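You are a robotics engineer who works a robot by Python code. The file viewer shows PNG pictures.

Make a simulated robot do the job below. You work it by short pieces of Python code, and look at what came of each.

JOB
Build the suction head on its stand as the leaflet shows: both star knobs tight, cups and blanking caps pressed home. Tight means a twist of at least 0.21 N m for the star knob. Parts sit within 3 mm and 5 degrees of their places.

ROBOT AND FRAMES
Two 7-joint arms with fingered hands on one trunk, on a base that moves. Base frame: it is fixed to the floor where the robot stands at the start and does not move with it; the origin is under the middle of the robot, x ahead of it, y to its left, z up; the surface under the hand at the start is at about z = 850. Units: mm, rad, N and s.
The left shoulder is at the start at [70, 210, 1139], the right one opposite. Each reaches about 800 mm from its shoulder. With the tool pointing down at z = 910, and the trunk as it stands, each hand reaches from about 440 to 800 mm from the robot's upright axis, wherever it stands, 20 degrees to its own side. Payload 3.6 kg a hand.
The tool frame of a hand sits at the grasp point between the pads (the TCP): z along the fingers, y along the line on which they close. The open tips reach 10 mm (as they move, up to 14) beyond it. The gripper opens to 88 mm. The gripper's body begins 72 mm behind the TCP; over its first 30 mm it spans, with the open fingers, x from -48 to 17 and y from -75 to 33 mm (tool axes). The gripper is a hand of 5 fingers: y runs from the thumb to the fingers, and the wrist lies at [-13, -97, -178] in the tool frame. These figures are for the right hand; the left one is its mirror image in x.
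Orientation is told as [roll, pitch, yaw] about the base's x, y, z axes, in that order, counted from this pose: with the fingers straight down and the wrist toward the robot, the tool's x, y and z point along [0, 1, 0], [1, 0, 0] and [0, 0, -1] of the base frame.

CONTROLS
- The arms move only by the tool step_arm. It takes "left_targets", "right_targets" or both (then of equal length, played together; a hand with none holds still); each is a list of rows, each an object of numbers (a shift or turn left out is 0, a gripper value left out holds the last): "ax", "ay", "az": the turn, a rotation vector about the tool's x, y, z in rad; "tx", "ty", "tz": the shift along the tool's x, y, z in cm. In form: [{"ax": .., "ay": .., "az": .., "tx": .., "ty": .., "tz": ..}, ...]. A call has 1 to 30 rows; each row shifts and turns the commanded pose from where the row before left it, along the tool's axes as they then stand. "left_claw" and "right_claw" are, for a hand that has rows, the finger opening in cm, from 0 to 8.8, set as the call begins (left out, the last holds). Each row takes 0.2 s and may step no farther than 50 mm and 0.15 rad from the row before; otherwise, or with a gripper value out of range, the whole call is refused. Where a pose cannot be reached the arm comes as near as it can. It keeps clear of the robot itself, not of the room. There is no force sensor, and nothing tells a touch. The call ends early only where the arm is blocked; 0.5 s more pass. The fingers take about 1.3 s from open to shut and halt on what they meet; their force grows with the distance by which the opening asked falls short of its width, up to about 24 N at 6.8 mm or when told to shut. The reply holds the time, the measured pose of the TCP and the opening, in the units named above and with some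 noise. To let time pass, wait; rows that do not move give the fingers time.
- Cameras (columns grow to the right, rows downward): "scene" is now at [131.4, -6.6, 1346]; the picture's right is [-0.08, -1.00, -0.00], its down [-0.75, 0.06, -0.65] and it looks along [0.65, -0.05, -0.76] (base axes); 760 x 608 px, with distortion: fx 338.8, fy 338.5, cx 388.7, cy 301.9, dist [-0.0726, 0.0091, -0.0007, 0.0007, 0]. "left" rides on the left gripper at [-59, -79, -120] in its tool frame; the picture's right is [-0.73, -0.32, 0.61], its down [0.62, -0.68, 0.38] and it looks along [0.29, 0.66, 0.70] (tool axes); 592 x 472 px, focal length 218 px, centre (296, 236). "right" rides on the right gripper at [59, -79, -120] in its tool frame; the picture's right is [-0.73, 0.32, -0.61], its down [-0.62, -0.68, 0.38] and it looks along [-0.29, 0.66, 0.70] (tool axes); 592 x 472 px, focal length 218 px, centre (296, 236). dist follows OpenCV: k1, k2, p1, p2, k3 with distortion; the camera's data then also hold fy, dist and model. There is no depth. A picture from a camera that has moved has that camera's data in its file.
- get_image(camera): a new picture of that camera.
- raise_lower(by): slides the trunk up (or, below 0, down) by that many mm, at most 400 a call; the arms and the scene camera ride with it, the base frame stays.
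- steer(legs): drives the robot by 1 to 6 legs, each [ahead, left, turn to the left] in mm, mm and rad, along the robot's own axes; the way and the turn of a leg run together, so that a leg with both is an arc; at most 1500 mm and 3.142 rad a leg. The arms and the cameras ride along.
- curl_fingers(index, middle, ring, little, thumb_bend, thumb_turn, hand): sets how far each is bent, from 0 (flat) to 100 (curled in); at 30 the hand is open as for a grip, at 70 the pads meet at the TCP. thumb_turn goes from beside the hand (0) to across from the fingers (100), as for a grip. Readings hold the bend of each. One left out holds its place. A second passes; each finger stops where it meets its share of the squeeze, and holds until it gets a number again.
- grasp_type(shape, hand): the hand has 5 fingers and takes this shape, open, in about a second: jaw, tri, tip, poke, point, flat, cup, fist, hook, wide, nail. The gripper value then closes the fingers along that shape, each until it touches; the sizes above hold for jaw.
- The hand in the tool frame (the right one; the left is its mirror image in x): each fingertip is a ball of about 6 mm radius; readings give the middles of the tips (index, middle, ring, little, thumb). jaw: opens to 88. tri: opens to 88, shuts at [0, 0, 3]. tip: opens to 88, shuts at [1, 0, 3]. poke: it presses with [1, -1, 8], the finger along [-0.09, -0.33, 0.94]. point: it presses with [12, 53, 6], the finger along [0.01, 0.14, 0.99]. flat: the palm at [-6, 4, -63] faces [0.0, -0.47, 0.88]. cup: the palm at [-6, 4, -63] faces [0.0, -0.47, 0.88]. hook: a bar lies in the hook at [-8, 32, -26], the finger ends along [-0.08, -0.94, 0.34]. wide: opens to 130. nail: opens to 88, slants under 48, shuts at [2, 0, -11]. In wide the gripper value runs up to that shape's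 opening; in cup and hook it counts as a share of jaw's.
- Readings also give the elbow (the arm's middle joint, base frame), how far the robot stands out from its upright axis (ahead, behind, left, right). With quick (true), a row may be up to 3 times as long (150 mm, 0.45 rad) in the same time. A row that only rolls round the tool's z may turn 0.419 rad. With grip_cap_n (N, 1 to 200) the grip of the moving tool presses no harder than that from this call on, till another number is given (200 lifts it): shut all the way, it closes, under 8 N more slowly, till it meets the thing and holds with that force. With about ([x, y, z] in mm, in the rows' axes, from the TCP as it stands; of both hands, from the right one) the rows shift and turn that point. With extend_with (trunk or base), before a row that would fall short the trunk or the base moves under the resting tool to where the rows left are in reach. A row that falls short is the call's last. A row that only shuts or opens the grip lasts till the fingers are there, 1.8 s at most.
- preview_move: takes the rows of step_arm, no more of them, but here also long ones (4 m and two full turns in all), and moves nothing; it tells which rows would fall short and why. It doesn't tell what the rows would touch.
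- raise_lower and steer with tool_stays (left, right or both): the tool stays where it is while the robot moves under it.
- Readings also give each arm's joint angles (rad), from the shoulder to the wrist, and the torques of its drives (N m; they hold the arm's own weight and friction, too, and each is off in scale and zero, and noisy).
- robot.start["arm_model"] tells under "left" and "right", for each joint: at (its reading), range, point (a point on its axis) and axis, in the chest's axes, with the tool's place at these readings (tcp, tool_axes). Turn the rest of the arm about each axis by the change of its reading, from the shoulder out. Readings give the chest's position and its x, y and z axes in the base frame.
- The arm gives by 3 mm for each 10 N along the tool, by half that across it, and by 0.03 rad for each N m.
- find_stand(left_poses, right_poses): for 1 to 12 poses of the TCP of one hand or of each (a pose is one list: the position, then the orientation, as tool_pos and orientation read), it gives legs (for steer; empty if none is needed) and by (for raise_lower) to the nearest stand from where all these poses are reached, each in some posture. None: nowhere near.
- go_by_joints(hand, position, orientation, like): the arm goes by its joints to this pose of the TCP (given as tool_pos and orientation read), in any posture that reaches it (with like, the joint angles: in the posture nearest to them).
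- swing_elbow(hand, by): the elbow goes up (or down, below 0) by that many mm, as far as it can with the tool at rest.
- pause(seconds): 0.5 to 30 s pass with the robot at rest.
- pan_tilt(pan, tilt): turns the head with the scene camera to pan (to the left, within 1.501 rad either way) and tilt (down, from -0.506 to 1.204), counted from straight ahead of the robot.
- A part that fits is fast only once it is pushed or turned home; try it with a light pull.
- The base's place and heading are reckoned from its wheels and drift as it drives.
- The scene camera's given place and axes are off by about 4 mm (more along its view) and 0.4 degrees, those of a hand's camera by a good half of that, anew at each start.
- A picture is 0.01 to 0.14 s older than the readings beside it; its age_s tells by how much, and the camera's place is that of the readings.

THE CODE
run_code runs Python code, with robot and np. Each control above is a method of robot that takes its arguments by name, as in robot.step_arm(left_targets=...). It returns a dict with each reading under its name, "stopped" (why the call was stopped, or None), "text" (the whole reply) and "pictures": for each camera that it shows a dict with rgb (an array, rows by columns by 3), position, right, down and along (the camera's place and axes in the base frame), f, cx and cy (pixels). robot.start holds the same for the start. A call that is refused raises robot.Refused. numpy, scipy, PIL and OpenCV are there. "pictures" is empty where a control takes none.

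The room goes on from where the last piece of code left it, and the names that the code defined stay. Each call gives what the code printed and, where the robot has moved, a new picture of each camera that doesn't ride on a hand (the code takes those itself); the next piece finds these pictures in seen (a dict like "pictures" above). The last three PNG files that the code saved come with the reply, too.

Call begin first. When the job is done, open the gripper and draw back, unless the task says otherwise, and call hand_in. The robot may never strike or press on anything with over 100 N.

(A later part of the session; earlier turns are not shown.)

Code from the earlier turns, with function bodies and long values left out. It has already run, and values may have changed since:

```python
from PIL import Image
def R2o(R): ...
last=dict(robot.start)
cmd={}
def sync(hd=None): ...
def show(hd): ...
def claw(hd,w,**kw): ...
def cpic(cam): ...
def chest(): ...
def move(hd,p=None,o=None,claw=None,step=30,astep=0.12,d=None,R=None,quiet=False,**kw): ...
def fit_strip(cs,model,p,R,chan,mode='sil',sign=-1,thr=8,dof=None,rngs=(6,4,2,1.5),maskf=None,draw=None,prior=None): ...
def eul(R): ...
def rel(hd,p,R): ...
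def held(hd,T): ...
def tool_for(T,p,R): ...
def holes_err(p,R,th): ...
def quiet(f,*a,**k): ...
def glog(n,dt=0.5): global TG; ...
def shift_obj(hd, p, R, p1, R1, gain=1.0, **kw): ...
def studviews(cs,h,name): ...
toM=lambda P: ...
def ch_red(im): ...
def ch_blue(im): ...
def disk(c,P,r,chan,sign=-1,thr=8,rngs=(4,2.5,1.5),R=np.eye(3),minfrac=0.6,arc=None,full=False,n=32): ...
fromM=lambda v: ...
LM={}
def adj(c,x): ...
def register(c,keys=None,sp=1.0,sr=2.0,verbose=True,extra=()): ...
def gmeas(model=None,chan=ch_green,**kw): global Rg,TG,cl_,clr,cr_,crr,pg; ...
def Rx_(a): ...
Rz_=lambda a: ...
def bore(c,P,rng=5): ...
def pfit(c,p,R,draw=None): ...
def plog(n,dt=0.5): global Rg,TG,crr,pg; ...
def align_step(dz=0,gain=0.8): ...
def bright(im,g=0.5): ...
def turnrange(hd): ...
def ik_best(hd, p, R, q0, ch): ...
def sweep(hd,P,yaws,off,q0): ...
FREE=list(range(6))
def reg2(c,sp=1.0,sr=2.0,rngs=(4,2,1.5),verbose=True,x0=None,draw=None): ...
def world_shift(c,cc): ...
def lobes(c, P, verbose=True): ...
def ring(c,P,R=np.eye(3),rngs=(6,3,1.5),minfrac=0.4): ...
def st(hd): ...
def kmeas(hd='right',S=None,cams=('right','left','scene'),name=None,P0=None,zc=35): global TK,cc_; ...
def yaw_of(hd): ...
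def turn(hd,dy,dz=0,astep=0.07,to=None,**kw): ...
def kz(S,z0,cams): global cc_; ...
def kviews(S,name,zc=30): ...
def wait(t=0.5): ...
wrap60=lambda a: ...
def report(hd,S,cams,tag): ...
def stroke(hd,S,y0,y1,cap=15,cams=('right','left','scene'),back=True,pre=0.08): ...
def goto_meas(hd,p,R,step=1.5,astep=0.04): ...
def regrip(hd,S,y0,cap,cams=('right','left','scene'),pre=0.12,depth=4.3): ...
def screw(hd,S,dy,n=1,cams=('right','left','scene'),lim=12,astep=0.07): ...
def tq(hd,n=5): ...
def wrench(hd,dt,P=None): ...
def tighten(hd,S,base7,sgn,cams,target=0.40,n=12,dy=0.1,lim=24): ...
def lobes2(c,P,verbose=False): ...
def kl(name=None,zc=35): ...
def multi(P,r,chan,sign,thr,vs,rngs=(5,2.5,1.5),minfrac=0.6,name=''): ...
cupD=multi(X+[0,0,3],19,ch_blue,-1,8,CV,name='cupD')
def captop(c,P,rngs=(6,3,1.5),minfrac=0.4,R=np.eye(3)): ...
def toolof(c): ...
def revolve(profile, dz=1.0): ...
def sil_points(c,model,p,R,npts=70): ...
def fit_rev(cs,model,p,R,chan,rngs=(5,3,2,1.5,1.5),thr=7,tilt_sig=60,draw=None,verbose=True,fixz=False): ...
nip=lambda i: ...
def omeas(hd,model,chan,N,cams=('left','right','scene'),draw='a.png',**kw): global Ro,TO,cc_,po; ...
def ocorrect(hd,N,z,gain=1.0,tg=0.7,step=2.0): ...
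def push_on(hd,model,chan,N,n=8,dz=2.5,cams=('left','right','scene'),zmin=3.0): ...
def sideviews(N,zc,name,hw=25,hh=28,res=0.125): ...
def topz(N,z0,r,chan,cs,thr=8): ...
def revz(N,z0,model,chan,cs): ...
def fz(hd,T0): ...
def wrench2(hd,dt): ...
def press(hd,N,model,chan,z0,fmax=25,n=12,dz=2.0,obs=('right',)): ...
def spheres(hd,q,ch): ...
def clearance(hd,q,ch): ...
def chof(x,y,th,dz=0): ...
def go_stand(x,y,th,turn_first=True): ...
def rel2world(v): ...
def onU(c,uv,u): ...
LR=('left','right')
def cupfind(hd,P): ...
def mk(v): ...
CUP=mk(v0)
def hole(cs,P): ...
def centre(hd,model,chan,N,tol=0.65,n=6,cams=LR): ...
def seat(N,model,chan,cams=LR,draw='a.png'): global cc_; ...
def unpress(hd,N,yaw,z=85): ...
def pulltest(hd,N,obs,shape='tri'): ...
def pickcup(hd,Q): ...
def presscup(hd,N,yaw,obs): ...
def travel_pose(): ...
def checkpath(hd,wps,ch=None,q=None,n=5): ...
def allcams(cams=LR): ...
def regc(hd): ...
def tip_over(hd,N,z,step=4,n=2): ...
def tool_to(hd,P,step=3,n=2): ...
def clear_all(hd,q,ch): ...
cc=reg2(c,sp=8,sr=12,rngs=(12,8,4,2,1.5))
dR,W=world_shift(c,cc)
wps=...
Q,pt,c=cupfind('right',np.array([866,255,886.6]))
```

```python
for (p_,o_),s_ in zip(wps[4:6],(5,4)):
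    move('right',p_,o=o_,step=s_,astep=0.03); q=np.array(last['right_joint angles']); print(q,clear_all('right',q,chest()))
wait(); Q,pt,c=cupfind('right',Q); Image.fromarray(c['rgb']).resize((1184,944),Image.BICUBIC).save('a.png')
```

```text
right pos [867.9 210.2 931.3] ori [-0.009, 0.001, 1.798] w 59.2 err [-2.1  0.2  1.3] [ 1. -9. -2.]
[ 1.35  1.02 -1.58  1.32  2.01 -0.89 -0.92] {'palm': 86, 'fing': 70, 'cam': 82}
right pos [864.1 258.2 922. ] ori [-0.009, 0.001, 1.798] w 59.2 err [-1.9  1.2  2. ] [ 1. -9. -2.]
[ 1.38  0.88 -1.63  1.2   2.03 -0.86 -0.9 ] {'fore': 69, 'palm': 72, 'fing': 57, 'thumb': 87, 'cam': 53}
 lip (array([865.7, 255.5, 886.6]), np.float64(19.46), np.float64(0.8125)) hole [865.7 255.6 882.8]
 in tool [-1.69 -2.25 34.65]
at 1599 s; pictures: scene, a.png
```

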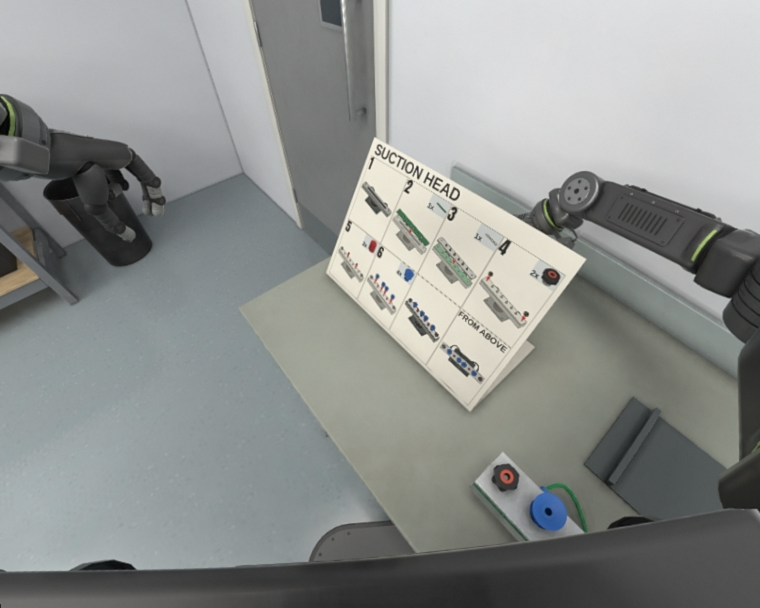

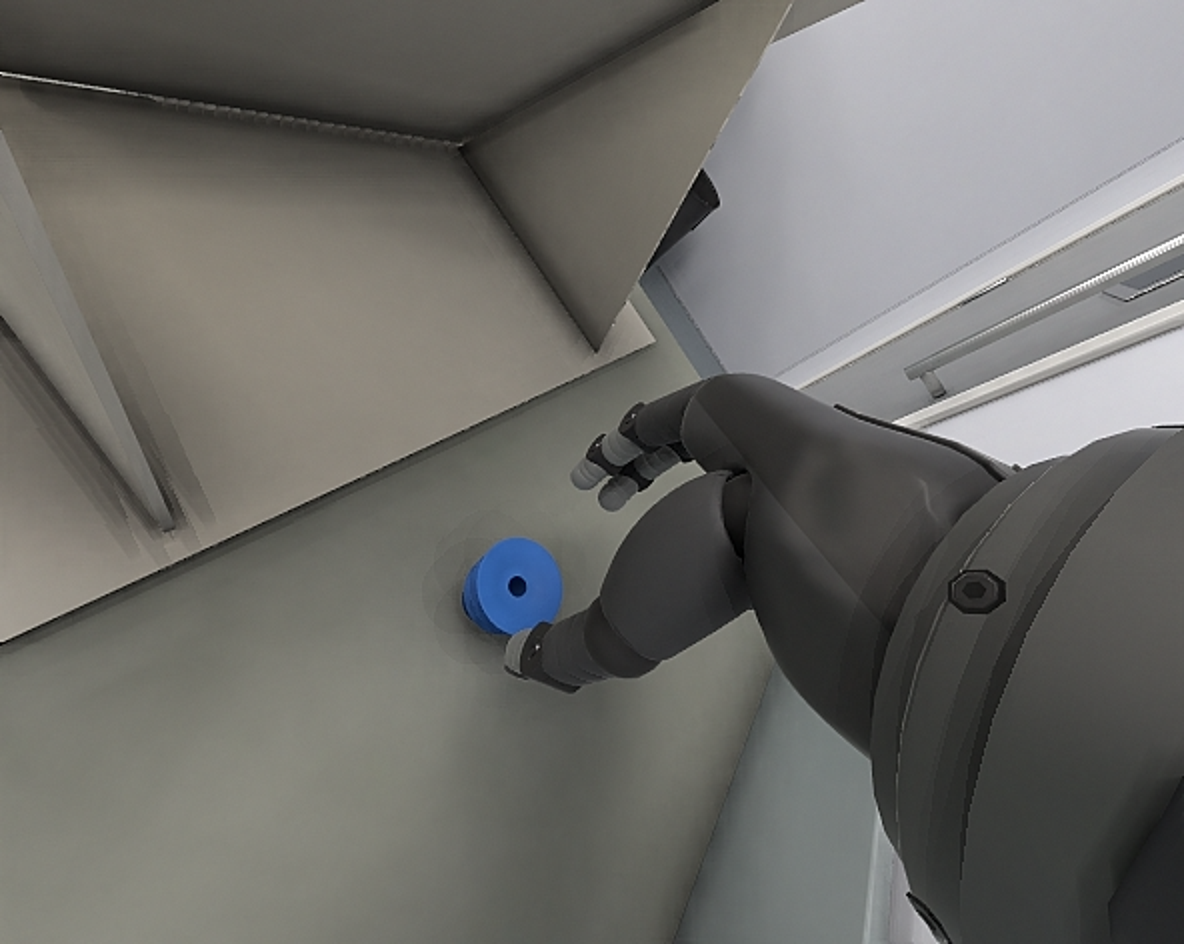

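```python
Q=pickcup('right',Q)
```

```text
lip (array([865.7, 255.6, 886.6]), np.float64(19.44), np.float64(0.8125)) hole [865.7 255.6 882.8]
 in tool [-1.73 -2.24 34.65]
 lip (array([866. , 254.8, 886.6]), np.float64(19.46), np.float64(0.96875)) hole [865.9 254.8 882.8]
 in tool [ 1.06  0.35 18.5 ]
 lip (array([866. , 253.9, 886.6]), np.float64(19.24), np.float64(0.96875)) hole [865.9 253.8 882.8]
 in tool [ 0.64 -1.27  8.96]
 lip (array([866.2, 255.1, 886.6]), np.float64(19.44), np.float64(0.625)) hole [866.3 255.1 882.8]
 in tool [-1.18  0.52 -5.99]
right pos [864.7 255.2 880.2] ori [-0.009, 0.001, 1.798] w 29.7 err [-2.79  0.78  1.59] [ 1. -9. -2.]
[[7.8, 17.5, 3.1], [-6.9, 19.8, 3.2], [-20.8, -4.5, -50.5], [-30.1, -6.8, -55.5], [1.0, -24.1, 1.8]]
 lip (array([867.2, 254.7, 886.6]), np.float64(19.34), np.float64(0.46875)) hole [867.2 254.1 882.8]
 in tool [-2.02 -0.13 -5.98]
at 1607 s; pictures: scene, a.png
```

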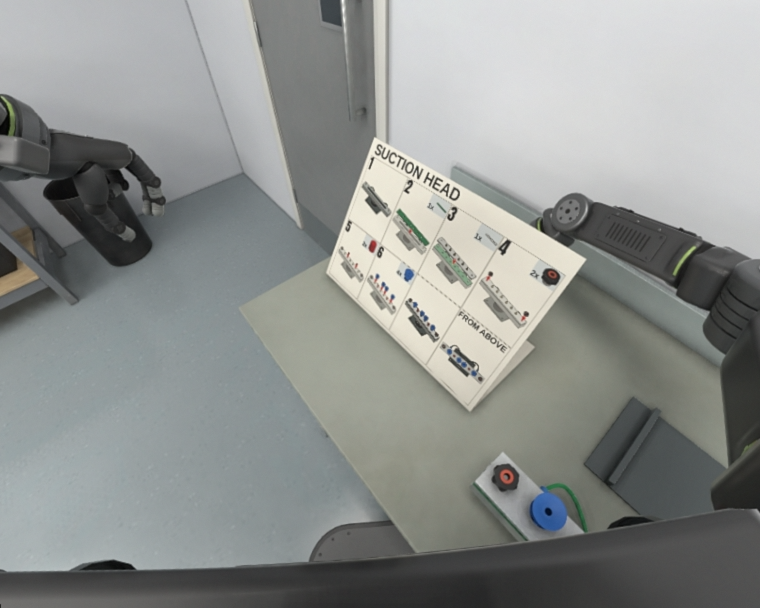

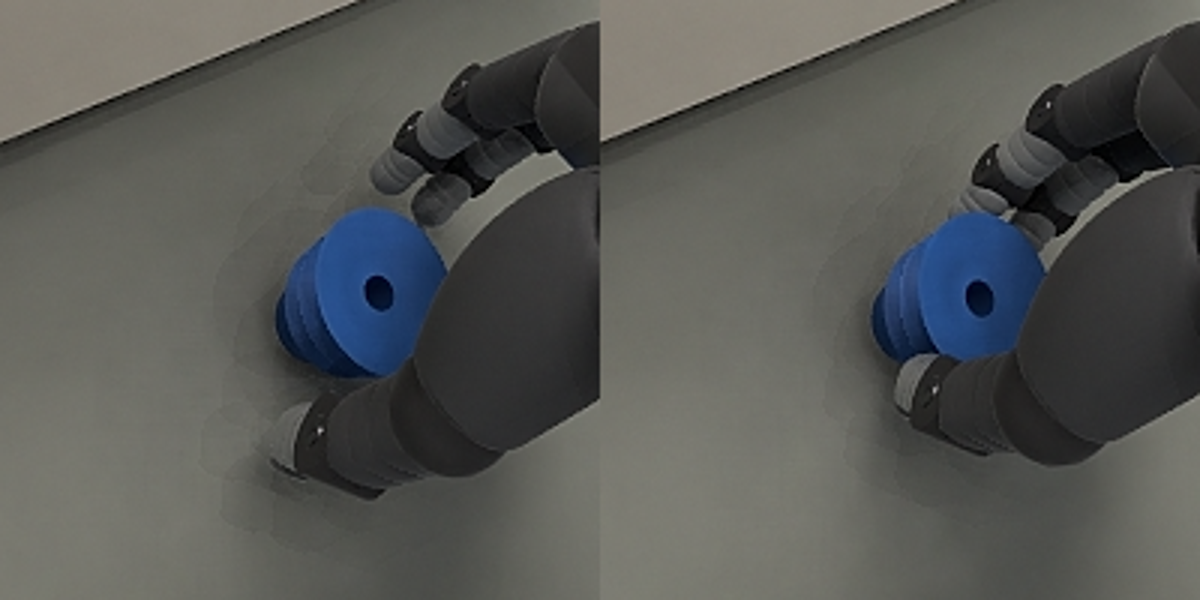

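```python
move('right',d=[0,0,25],step=3,quiet=True); wait(); print(last['right_fingertips'])
back=[([870,250,925],[0,0,1.8]),wps[4],wps[3],wps[2],wps[1],([850,130,1205],[0,0,1.1])]
for (p_,o_),s_ in zip(back,(4,5,6,8,10,8)):
    move('right',p_,o=o_,step=s_,astep=0.04); q=np.array(last['right_joint angles']); print(q,clear_all('right',q,chest()))
print(last['right_fingertips'])
```

```text
[[7.8, 17.5, 3.1], [-6.9, 19.8, 3.2], [-20.8, -4.5, -50.5], [-31.1, -6.2, -55.3], [1.0, -24.1, 1.8]]
right pos [866.6 250.3 926.1] ori [-0.009, 0.001, 1.798] w 29.7 err [-3.4  0.3  1.1] [ 1. -9. -2.]
[ 1.36  0.89 -1.6   1.21  2.02 -0.88 -0.91] {'fore': 75, 'palm': 78, 'fing': 63, 'cam': 60}
right pos [866.4 211.9 933.2] ori [-0.009, 0.0, 1.798] w 29.7 err [-3.6  1.9  3.2] [ 2. -9. -2.]
[ 1.35  1.02 -1.58  1.32  2.01 -0.89 -0.92] {'palm': 83, 'fing': 68, 'cam': 80}
right pos [872.9 152.2 937.2] ori [-0.005, -0.005, 1.755] w 29.7 err [-2.1  2.2  2.2] [ 6. -4.  5.]
[ 1.39  1.2  -1.64  1.45  2.06 -0.87 -0.94] {'fore': 87, 'wrist': 87, 'fing': 84}
right pos [ 870.8  141.5 1022.2] ori [-0.002, -0.001, 1.602] w 29.7 err [-4.2  1.5  2.2] [ 1. -2.  2.]
[ 1.52  1.3  -1.56  1.6   1.91 -0.97 -0.62] {'cam': 81}
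right pos [ 872.   141.1 1152. ] ori [0.003, 0.002, 1.502] w 29.7 err [-3.   1.1  2. ] [-2.  3.  2.]
[ 1.79  1.27 -1.49  1.57  1.88 -1.26 -0.38] {}
right pos [ 845.9  132.1 1207.2] ori [0.0, -0.003, 1.098] w 29.7 err [-4.1  2.1  2.2] [ 3. -1. -2.]
[ 1.93  1.3  -1.44  1.78  1.63 -1.37  0.21] {}
[[7.8, 17.5, 3.1], [-6.9, 19.8, 3.2], [-20.8, -4.5, -50.5], [-31.1, -6.2, -55.3], [1.0, -24.1, 1.8]]
at 1624 s; pictures: scene
```

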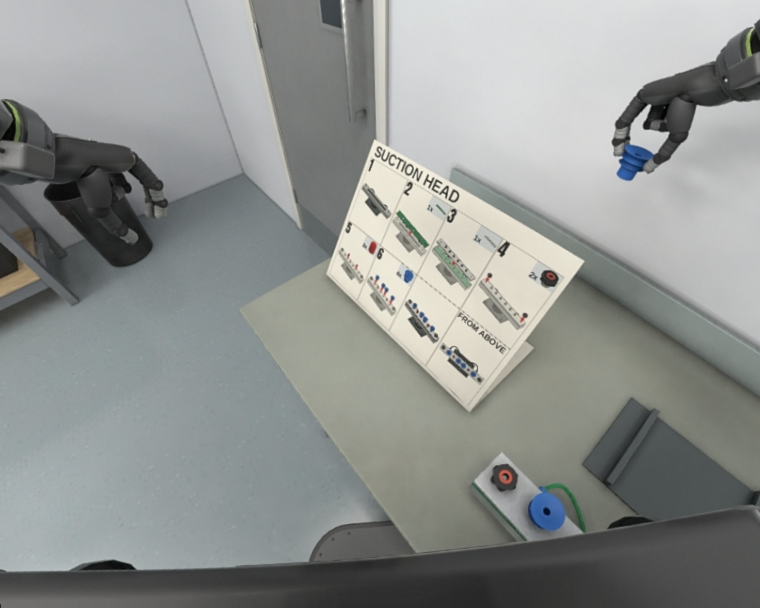

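```python
go_stand(-45,-60,0,turn_first=False); show('right'); show('left')
N=nip(2)
w=[([490,-250,1120],[0,0,0.3]),([N[0],N[1],1060],[0,0,0.25]),([N[0],N[1],1020],[0,0,0.25])]
checkpath('right',w)
move('right',w[0][0],o=w[0][1],step=12); move('right',w[1][0],o=w[1][1],step=10)
move('left',[440,90,1120],step=15); turn('left',-0.9-R2o(cmd['left'][1])[2]); move('left',[435,60,1060],step=12); move('left',[425,55,1020],step=8)
move('right',[N[0],N[1],N[2]+29+55],step=6); wait()
for k in LR: cc=reg2(cpic(k),sp=5,sr=8,rngs=(10,7,4,2,1.5))
TO=(np.array([-1.0,-1.0,29]),np.array([0,0,-1.]))
e=omeas('right',CUP,ch_blue,N,cams=LR); sideviews(N,50,'b.png',hw=30,hh=55,res=0.15); print(last['right_fingertips'],last['right_joint angles'])
```

```text
[] [-46.9, -57.7, 0.007] chest [-45.0, -56.4, 1216.2]
right pos [ 458.4 -405.3 1208. ] ori [0.001, -0.001, 0.3] w 29.4 err [0. 0. 0.] [0. 0. 0.]
left pos [ 401.5  193.7 1181.1] ori [0.0, 0.004, -0.297] w 29.5 err [0. 0. 0.] [0. 0. 0.]
[ 490 -250 1120] [0, 0, 0.3] [ 2.07  0.97 -1.93  1.94  1.43 -1.02  0.74] err 0.0 mg 0.39 (133, 'thumb')
[ 479.  -93. 1060.] [0, 0, 0.25] [ 2.01  0.5  -2.02  1.92  1.2  -0.99  1.35] err 0.0 mg 0.43 (74, 'fing')
[ 479.  -93. 1020.] [0, 0, 0.25] [ 1.9   0.5  -2.02  1.92  1.07 -0.99  1.4 ] err 0.0 mg 0.42 (36, 'fing')
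right pos [ 490.7 -249.6 1119.7] ori [0.001, 0.0, 0.3] w 29.4 err [ 0.7  0.4 -0.3] [ 1.  0. -0.]
right pos [ 479.9  -94.4 1059.9] ori [-0.001, -0.001, 0.249] w 29.3 err [ 0.41 -1.1  -0.1 ] [-1. -1. -1.]
left pos [ 440.    90.6 1119.1] ori [0.0, 0.004, -0.297] w 29.5 err [ 0.   0.6 -0.9] [0. 0. 0.]
left pos [ 440.3   90.6 1118.3] ori [-0.002, 0.001, -0.9] w 29.5 err [ 0.3  0.6 -1.7] [-4. -0.  0.]
left pos [ 435.2   59.2 1057.6] ori [-0.002, 0.003, -0.9] w 29.5 err [ 0.2 -0.8 -2.4] [-2.  1.  0.]
left pos [ 425.1   55.3 1018.3] ori [-0.002, 0.001, -0.9] w 29.5 err [ 0.1  0.3 -1.7] [-4. -0.  0.]
right pos [ 481.2  -93.  1023.8] ori [-0.001, 0.001, 0.249] w 29.3 err [1.71 0.3  0.5 ] [-1.  1. -1.]
 reg left edges 102 0.15 ['sFL', 'sFR', 'kRs', 'n2'] [0.  0.3 0.  0.4] [ 0.51 -2.74  0.96 -4.66 -0.78 -3.62]
 reg right edges 134 0.35 ['sFL', 'sFR', 'kLs', 'n2'] [1.8 0.3 0.6 1.6] [  6.36  -8.1    2.37   6.37 -33.12  -0.44]
  part [ 2.61 -2.75 55.92] tilt [-10. -42.] in tool [-0.64  0.01 28.65] tq [14.16, 0.75, 6.51, -0.57, -0.39, 0.23, -0.06]
[[7.8, 17.5, 3.1], [-6.9, 19.8, 3.2], [-20.8, -4.5, -50.5], [-31.1, -6.2, -55.3], [1.0, -24.1, 1.8]] [1.66, 0.569, -1.723, 1.934, 0.984, -1.201, 1.271]
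at 1647 s; pictures: scene, a.png, b.png
```

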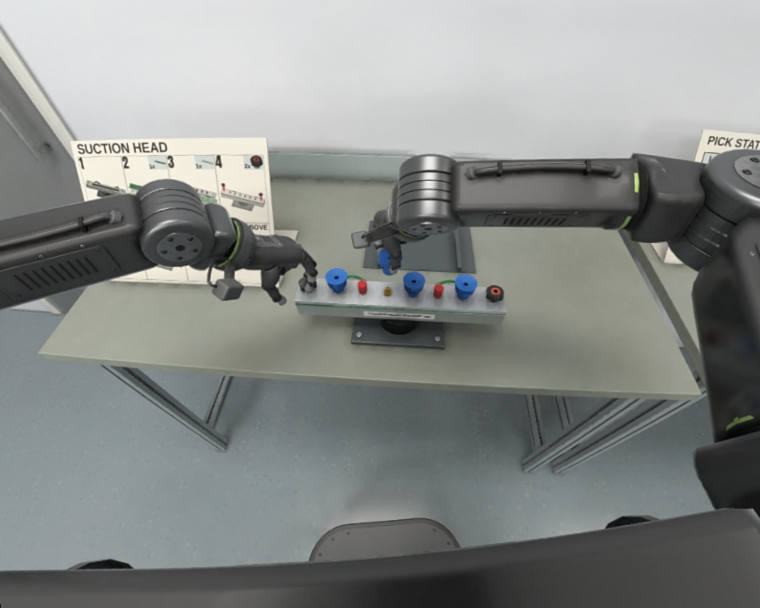

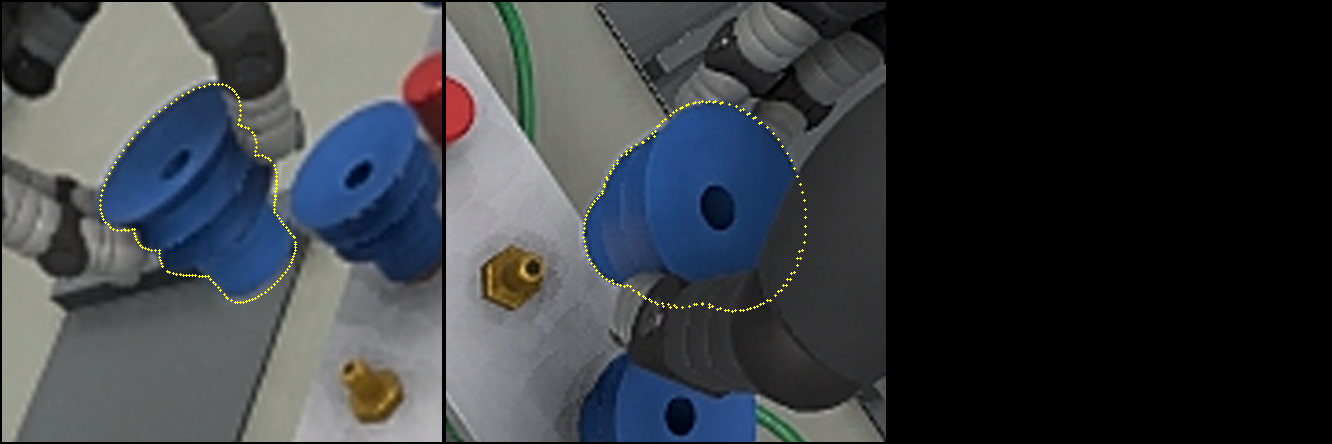

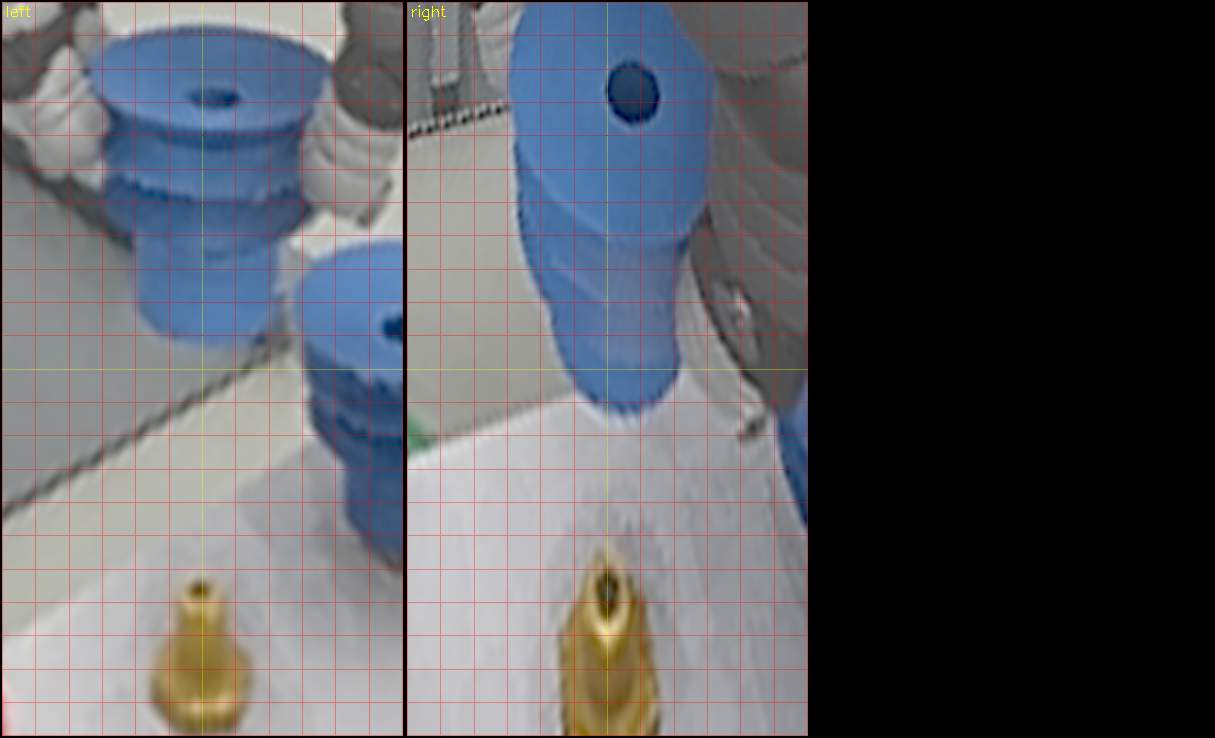

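```python
def allcams(cams=LR): return {k:reg2(cpic(k),sp=3.0,sr=5,rngs=(5,3,2,1.5),verbose=VB) for k in cams}
def regc(hd): return allcams((hd,))[hd]
VB=True
ocorrect('right',N,48,tg=0.8,step=2.5); wait(); e=omeas('right',CUP,ch_blue,N,cams=LR)
if np.linalg.norm(e[:2])<2:
    ocorrect('right',N,27,tg=0.5,step=2.5); wait(); e=omeas('right',CUP,ch_blue,N,cams=LR)
VB=False
sideviews(N,30,'b.png',hw=30,hh=40,res=0.125)
```

```text
reg left edges 101 0.15 ['sFL', 'sFR', 'kRs', 'n2'] [0.  0.3 0.  0.4] [ 0.6  -2.52  0.73 -3.75 -0.9  -3.61]
 reg right edges 123 0.13 ['sFL', 'sFR', 'kLs', 'n2'] [0.2 0.4 0.1 0.1] [ 0.13 -3.2   0.2   7.7  -5.27 -3.2 ]
  part [-0.2  -0.32 47.73] tilt [ -3. -18.] in tool [-0.59 -0.04 28.43] tq [14.11, 0.73, 6.51, -0.54, -0.42, 0.21, -0.07]
 reg left edges 100 0.13 ['sFL', 'sFR', 'kRs'] [0.1 0.3 0.1] [ 0.92 -2.2   0.61 -2.98 -0.08 -3.88]
 reg right edges 121 0.09 ['sFL', 'sFR', 'kLs'] [0.1 0.  0.1] [ 1.17 -2.45  0.64  7.71 -2.84 -3.37]
  part [ 0.33  0.03 27.19] tilt [  5. -10.] in tool [-0.52 -0.11 28.52] tq [14.27, 0.94, 6.33, -0.36, -0.42, 0.16, -0.06]
at 1651 s; pictures: scene, a.png, b.png
```

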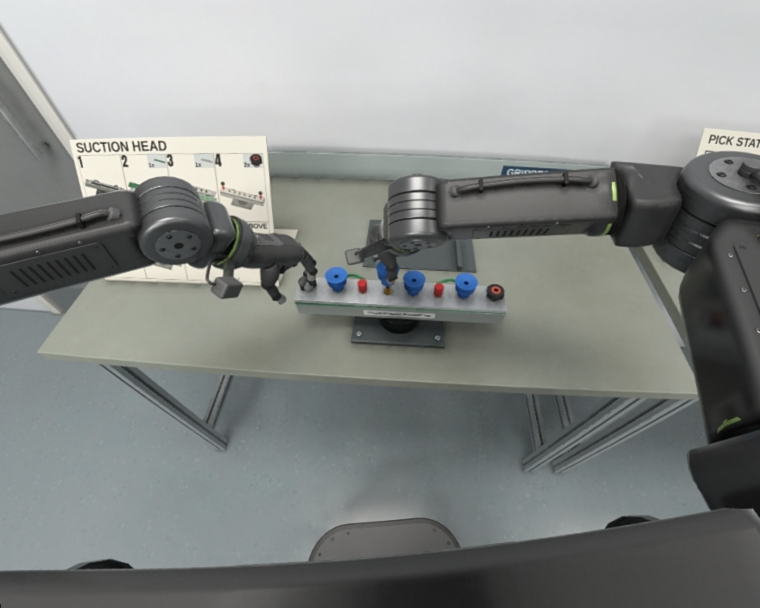

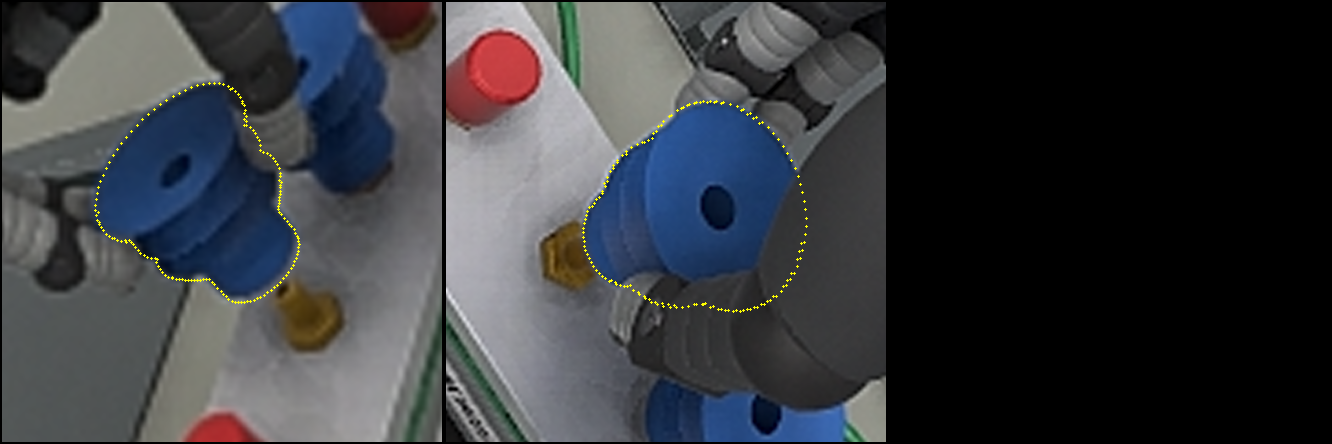

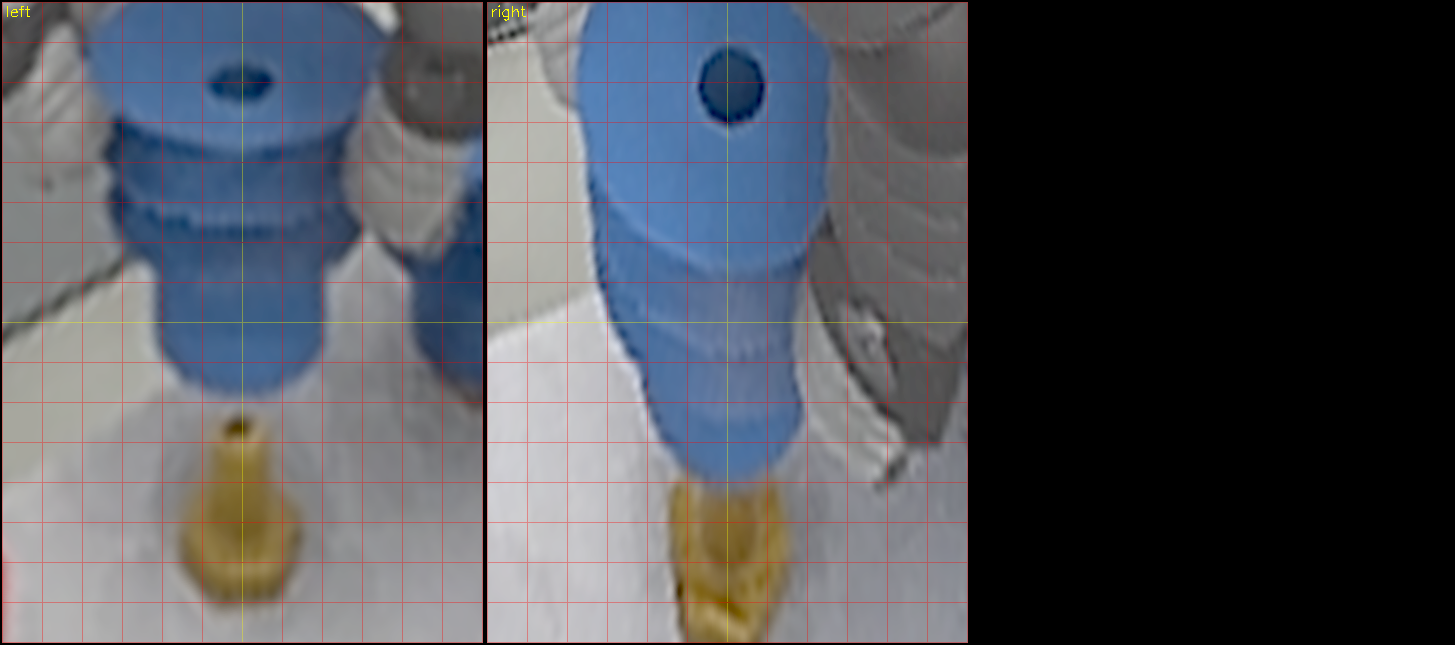

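```python
ocorrect('right',N,20,gain=0.3,tg=0.0); wait(); e=omeas('right',CUP,ch_blue,N,cams=LR)
if 2 in FREE: FREE.remove(2)
if centre('right',CUP,ch_blue,N):
    sideviews(N,24,'c.png',hw=26,hh=36)
    e=push_on('right',CUP,ch_blue,N,n=6,dz=2.5,cams=LR,zmin=10.0); print(last['right_fingertips'])
sideviews(N,24,'b.png',hw=26,hh=36); show('right')
```

```text
part [-0.55  0.22 21.08] tilt [-6.  0.] in tool [-0.45 -0.76 27.61] tq [14.39, 0.54, 6.47, -0.46, -0.39, 0.18, -0.06]
  part [-0.2   0.65 18.1 ] tilt [-1. -2.] in tool [-0.45 -0.55 27.84] tq [13.8, 1.11, 6.19, -0.26, -0.43, 0.22, -0.03]
  part [ 0.11 -0.22 15.54] tilt [  3. -12.] in tool [-0.34 -0.38 28.07] tq [13.7, 0.9, 6.32, -0.45, -0.46, 0.25, -0.02]
  part [-0.06 -0.28 14.1 ] tilt [ 16. -10.] in tool [-0.99 -1.17 27.39] tq [14.19, 0.94, 6.25, -0.13, -0.32, 0.19, -0.05]
  part [ 0.44 -0.6  10.53] tilt [  0. -12.] in tool [-1.3  -0.59 28.3 ] tq [13.73, 1.32, 6.27, 0.03, -0.27, 0.18, -0.08]
  part [ 0.61 -0.44  8.36] tilt [-8. -3.] in tool [-1.61 -0.3  28.49] tq [13.03, 0.13, 5.92, 0.46, -0.17, 0.08, -0.03]
[[8.2, 15.0, 3.2], [-7.0, 17.1, 3.3], [-21.0, -5.5, -51.4], [-30.2, -5.6, -55.8], [-0.2, -20.4, 3.0]]
right pos [480.3 -87.9 976.3] ori [-0.034, 0.022, 0.248] w 21.9 err [2.25 1.17 1.49] [ 2. -2. -2.]
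at 1658 s; pictures: scene, c.png, a.png, b.png
```

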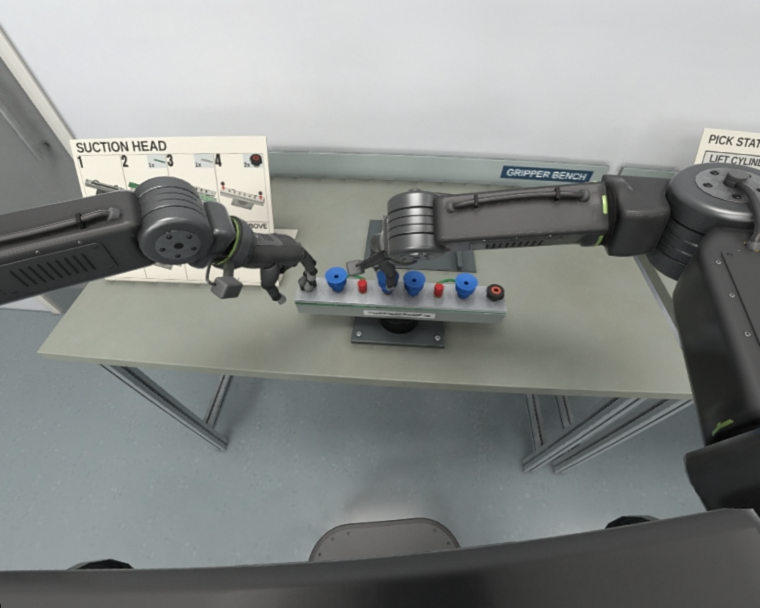

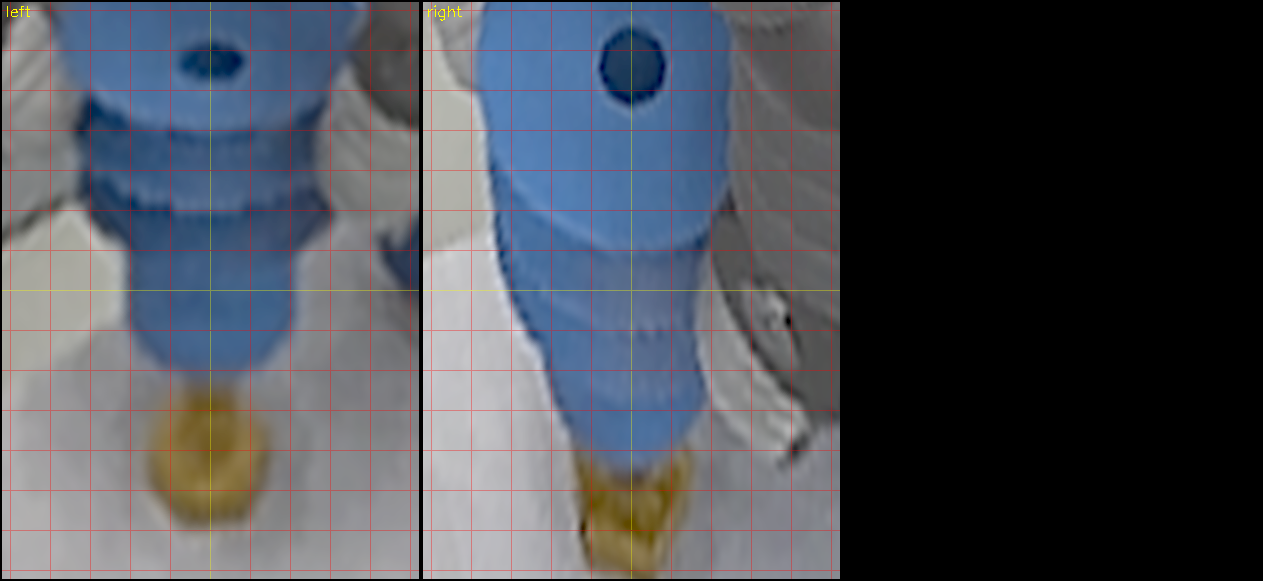

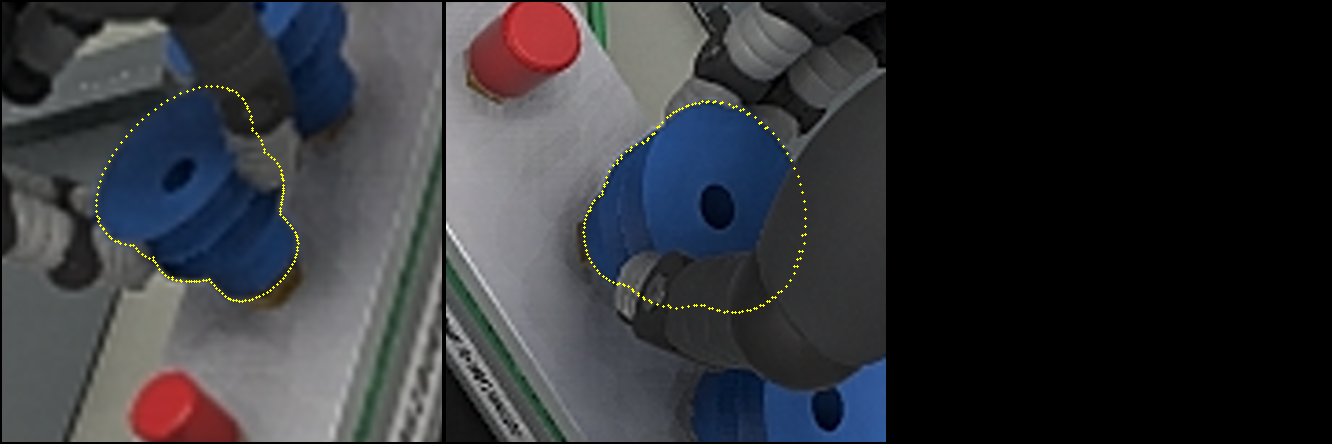

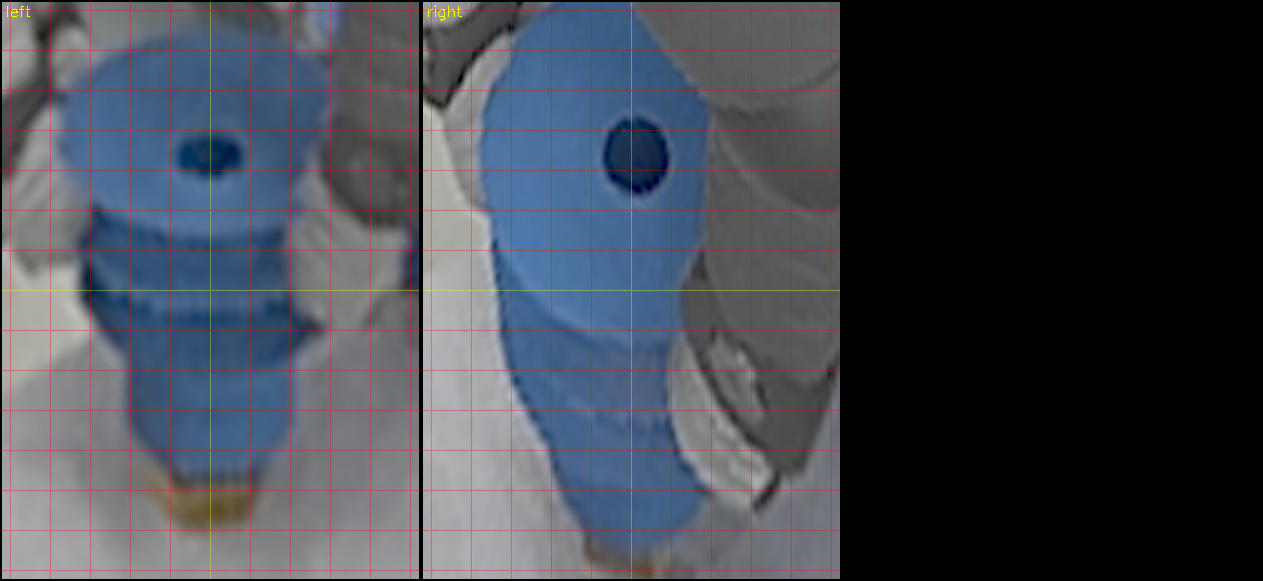

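```python
move('right',d=[0,0,-1],step=0.9,quiet=True); wait()
claw('right',54); wait(); sync('right'); move('right',d=[0,0,45],step=4); wait()
seat(N,CUP,ch_blue); sideviews(N,24,'b.png',hw=26,hh=36)
```

```text
right pos [ 479.   -89.6 1019.7] ori [-0.033, 0.024, 0.248] w 55.3 err [ 1.1  0.3 -0.9] [0. 0. 0.]
seat [ 1.54 -1.38  3.79] [-4. -3.] hole [ 2.16 -1.86 34.23]
at 1664 s; pictures: scene, a.png, b.png
```

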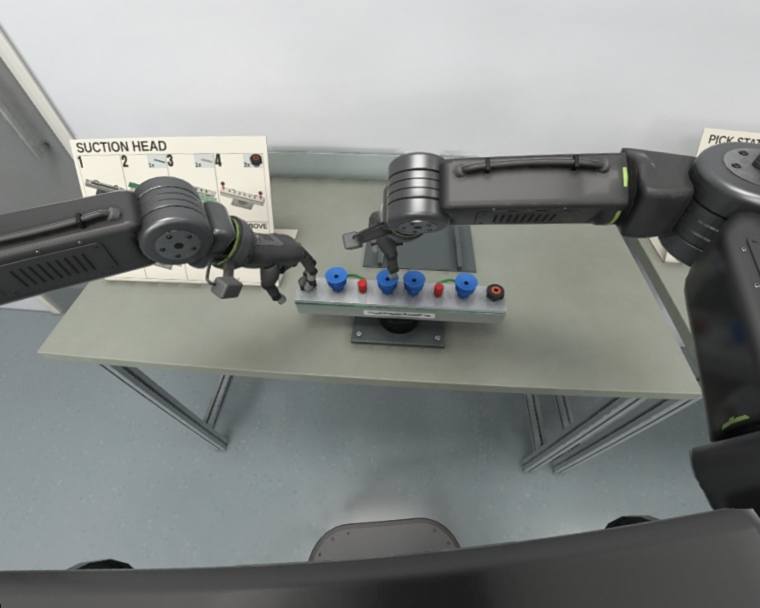

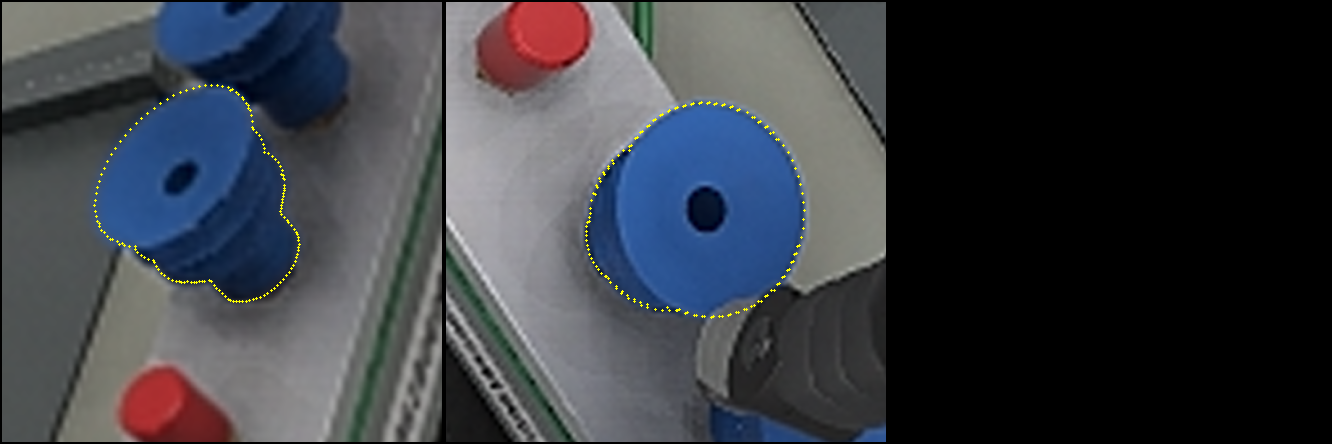

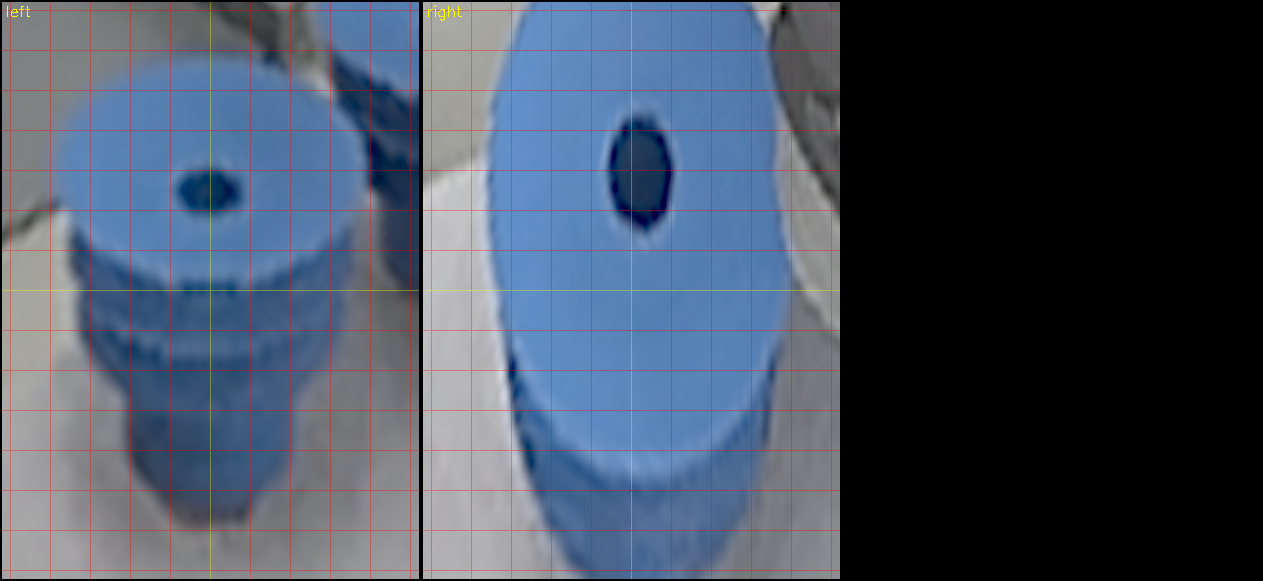

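```python
for i in (0,3,5): LM['h%d'%i]=[nip(i)+[0,0,35.9],3.85,ch_blue,1,8]
for i in (1,4): LM['t%d'%i]=[nip(i)+[0,0,23.4],8.2,ch_red,-1,8]
LM.pop('t1');LM.pop('t4')
X0={'left':[0.8,-2.3,0.6,-3.3,-0.5,-3.7],'right':[1,-2.5,0.6,7.7,-3,-3.3]}
def allcams(cams=LR): return {k:reg2(cpic(k),sp=3.0,sr=5,rngs=(3,2,1.5),verbose=VB,x0=X0[k]) for k in cams}
VB=True; seat(N,CUP,ch_blue); VB=False; sideviews(N,24,'b.png',hw=26,hh=36)
```

```text
reg left edges 96 0.12 ['sFL', 'sFR', 'kRs', 'h3', 'h5'] [0.2 0.4 0.1 0.3 0.3] [ 1.2  -2.08  0.06 -1.7  -0.15 -3.83]
 reg right edges 124 0.12 ['sFL', 'sFR', 'kLs', 'h0', 'h5'] [0.1 0.3 0.2 0.4 0.2] [ 0.8  -1.93 -0.2   7.12 -2.35 -2.72]
seat [ 0.3  -0.17  4.73] [-24.   3.] hole [ 0.03 -0.25 35.77]
at 1664 s; pictures: a.png, b.png
```

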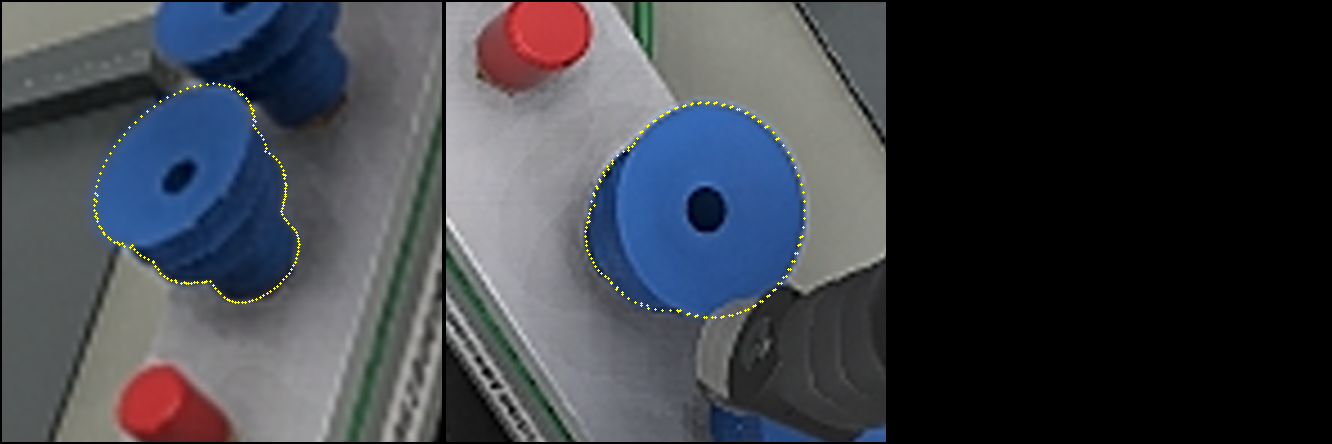

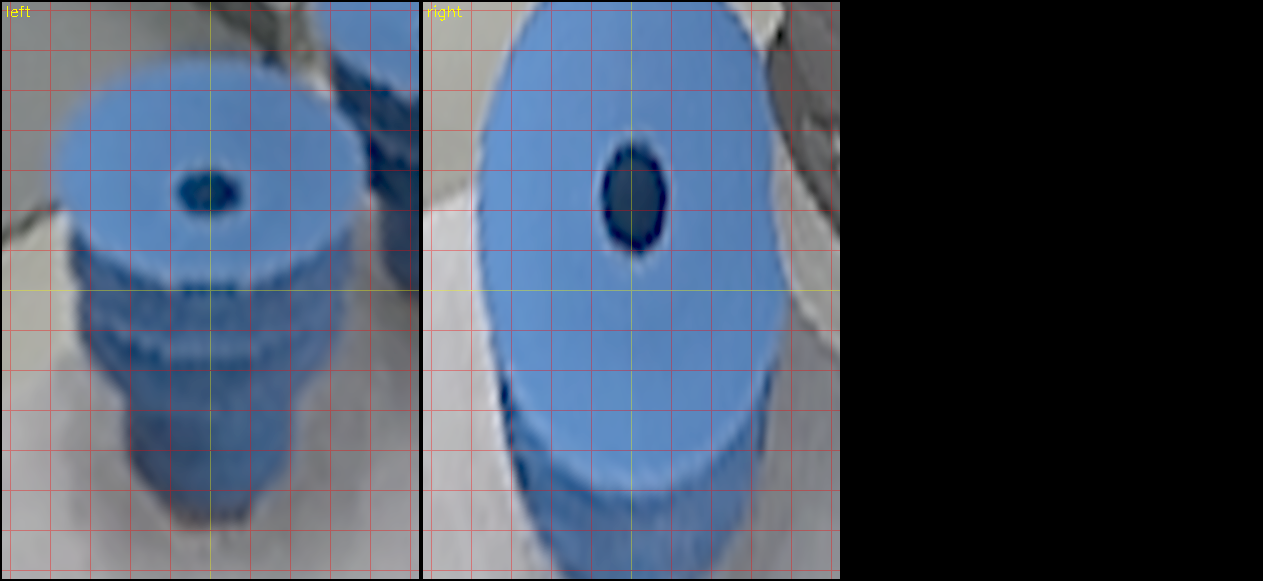

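```python
presscup('right',N,0.25,('left',)); pulltest('right',N,('left',)); seat(N,CUP,ch_blue)
```

```text
tip [ 0.42  0.44 81.83]
tip [-1.17 -1.01 50.42]
tip [-0.12  0.26 49.95]
0 F [-0.06 -0.2   0.21] tool z 48.9 {'left': (4.61, 6.28)} tip [2.0, -2.5, 0.8]
1 F [-0.1  -0.19  0.11] tool z 46.5 {'left': (4.57, 6.28)} tip [2.0, -2.5, 0.8]
2 F [-0.27 -1.1  -2.07] tool z 45.6 {'left': (5.1, 6.99)} tip [2.7, -2.6, 1.9]
3 F [ 2.38 -0.14 -7.69] tool z 46.5 {'left': (4.88, 6.71)} tip [2.1, -1.1, 2.8]
4 F [  1.26   2.09 -12.51] tool z 46.5 {'left': (4.59, 6.66)} tip [1.9, -0.4, 1.8]
5 F [  0.88   2.34 -15.04] tool z 46.5 {'left': (4.65, 6.53)} tip [2.3, -1.1, 1.9]
6 F [  0.14   0.48 -20.17] tool z 47.2 {'left': (4.74, 6.67)} tip [1.6, -1.3, 0.9]
7 F [ -4.35   0.18 -21.64] tool z 46.0 {'left': (4.67, 6.67)} tip [3.0, -4.3, 0.6]
8 F [ -2.38   1.06 -25.73] tool z 46.2 {'left': (4.66, 6.51)} tip [1.4, -1.5, 2.0]
tool-P [-0.13  0.48 -0.44]
[[6.9, 19.5, 3.6], [-6.7, 20.3, 3.1], [-20.6, -6.4, -51.1], [-30.5, -6.3, -56.2], [0.0, -23.3, 3.6]]
0 [ 0.69 -0.17  2.15] -0.3 {'left': (4.9, 6.51)}
1 [1.04 0.94 3.75] 1.1 {'left': (5.03, 6.67)}
seat [ 0.64 -0.12  4.85] [-26.   4.] hole [ 0.19 -0.12 36.07]
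at 1713 s; pictures: scene, a.png
```

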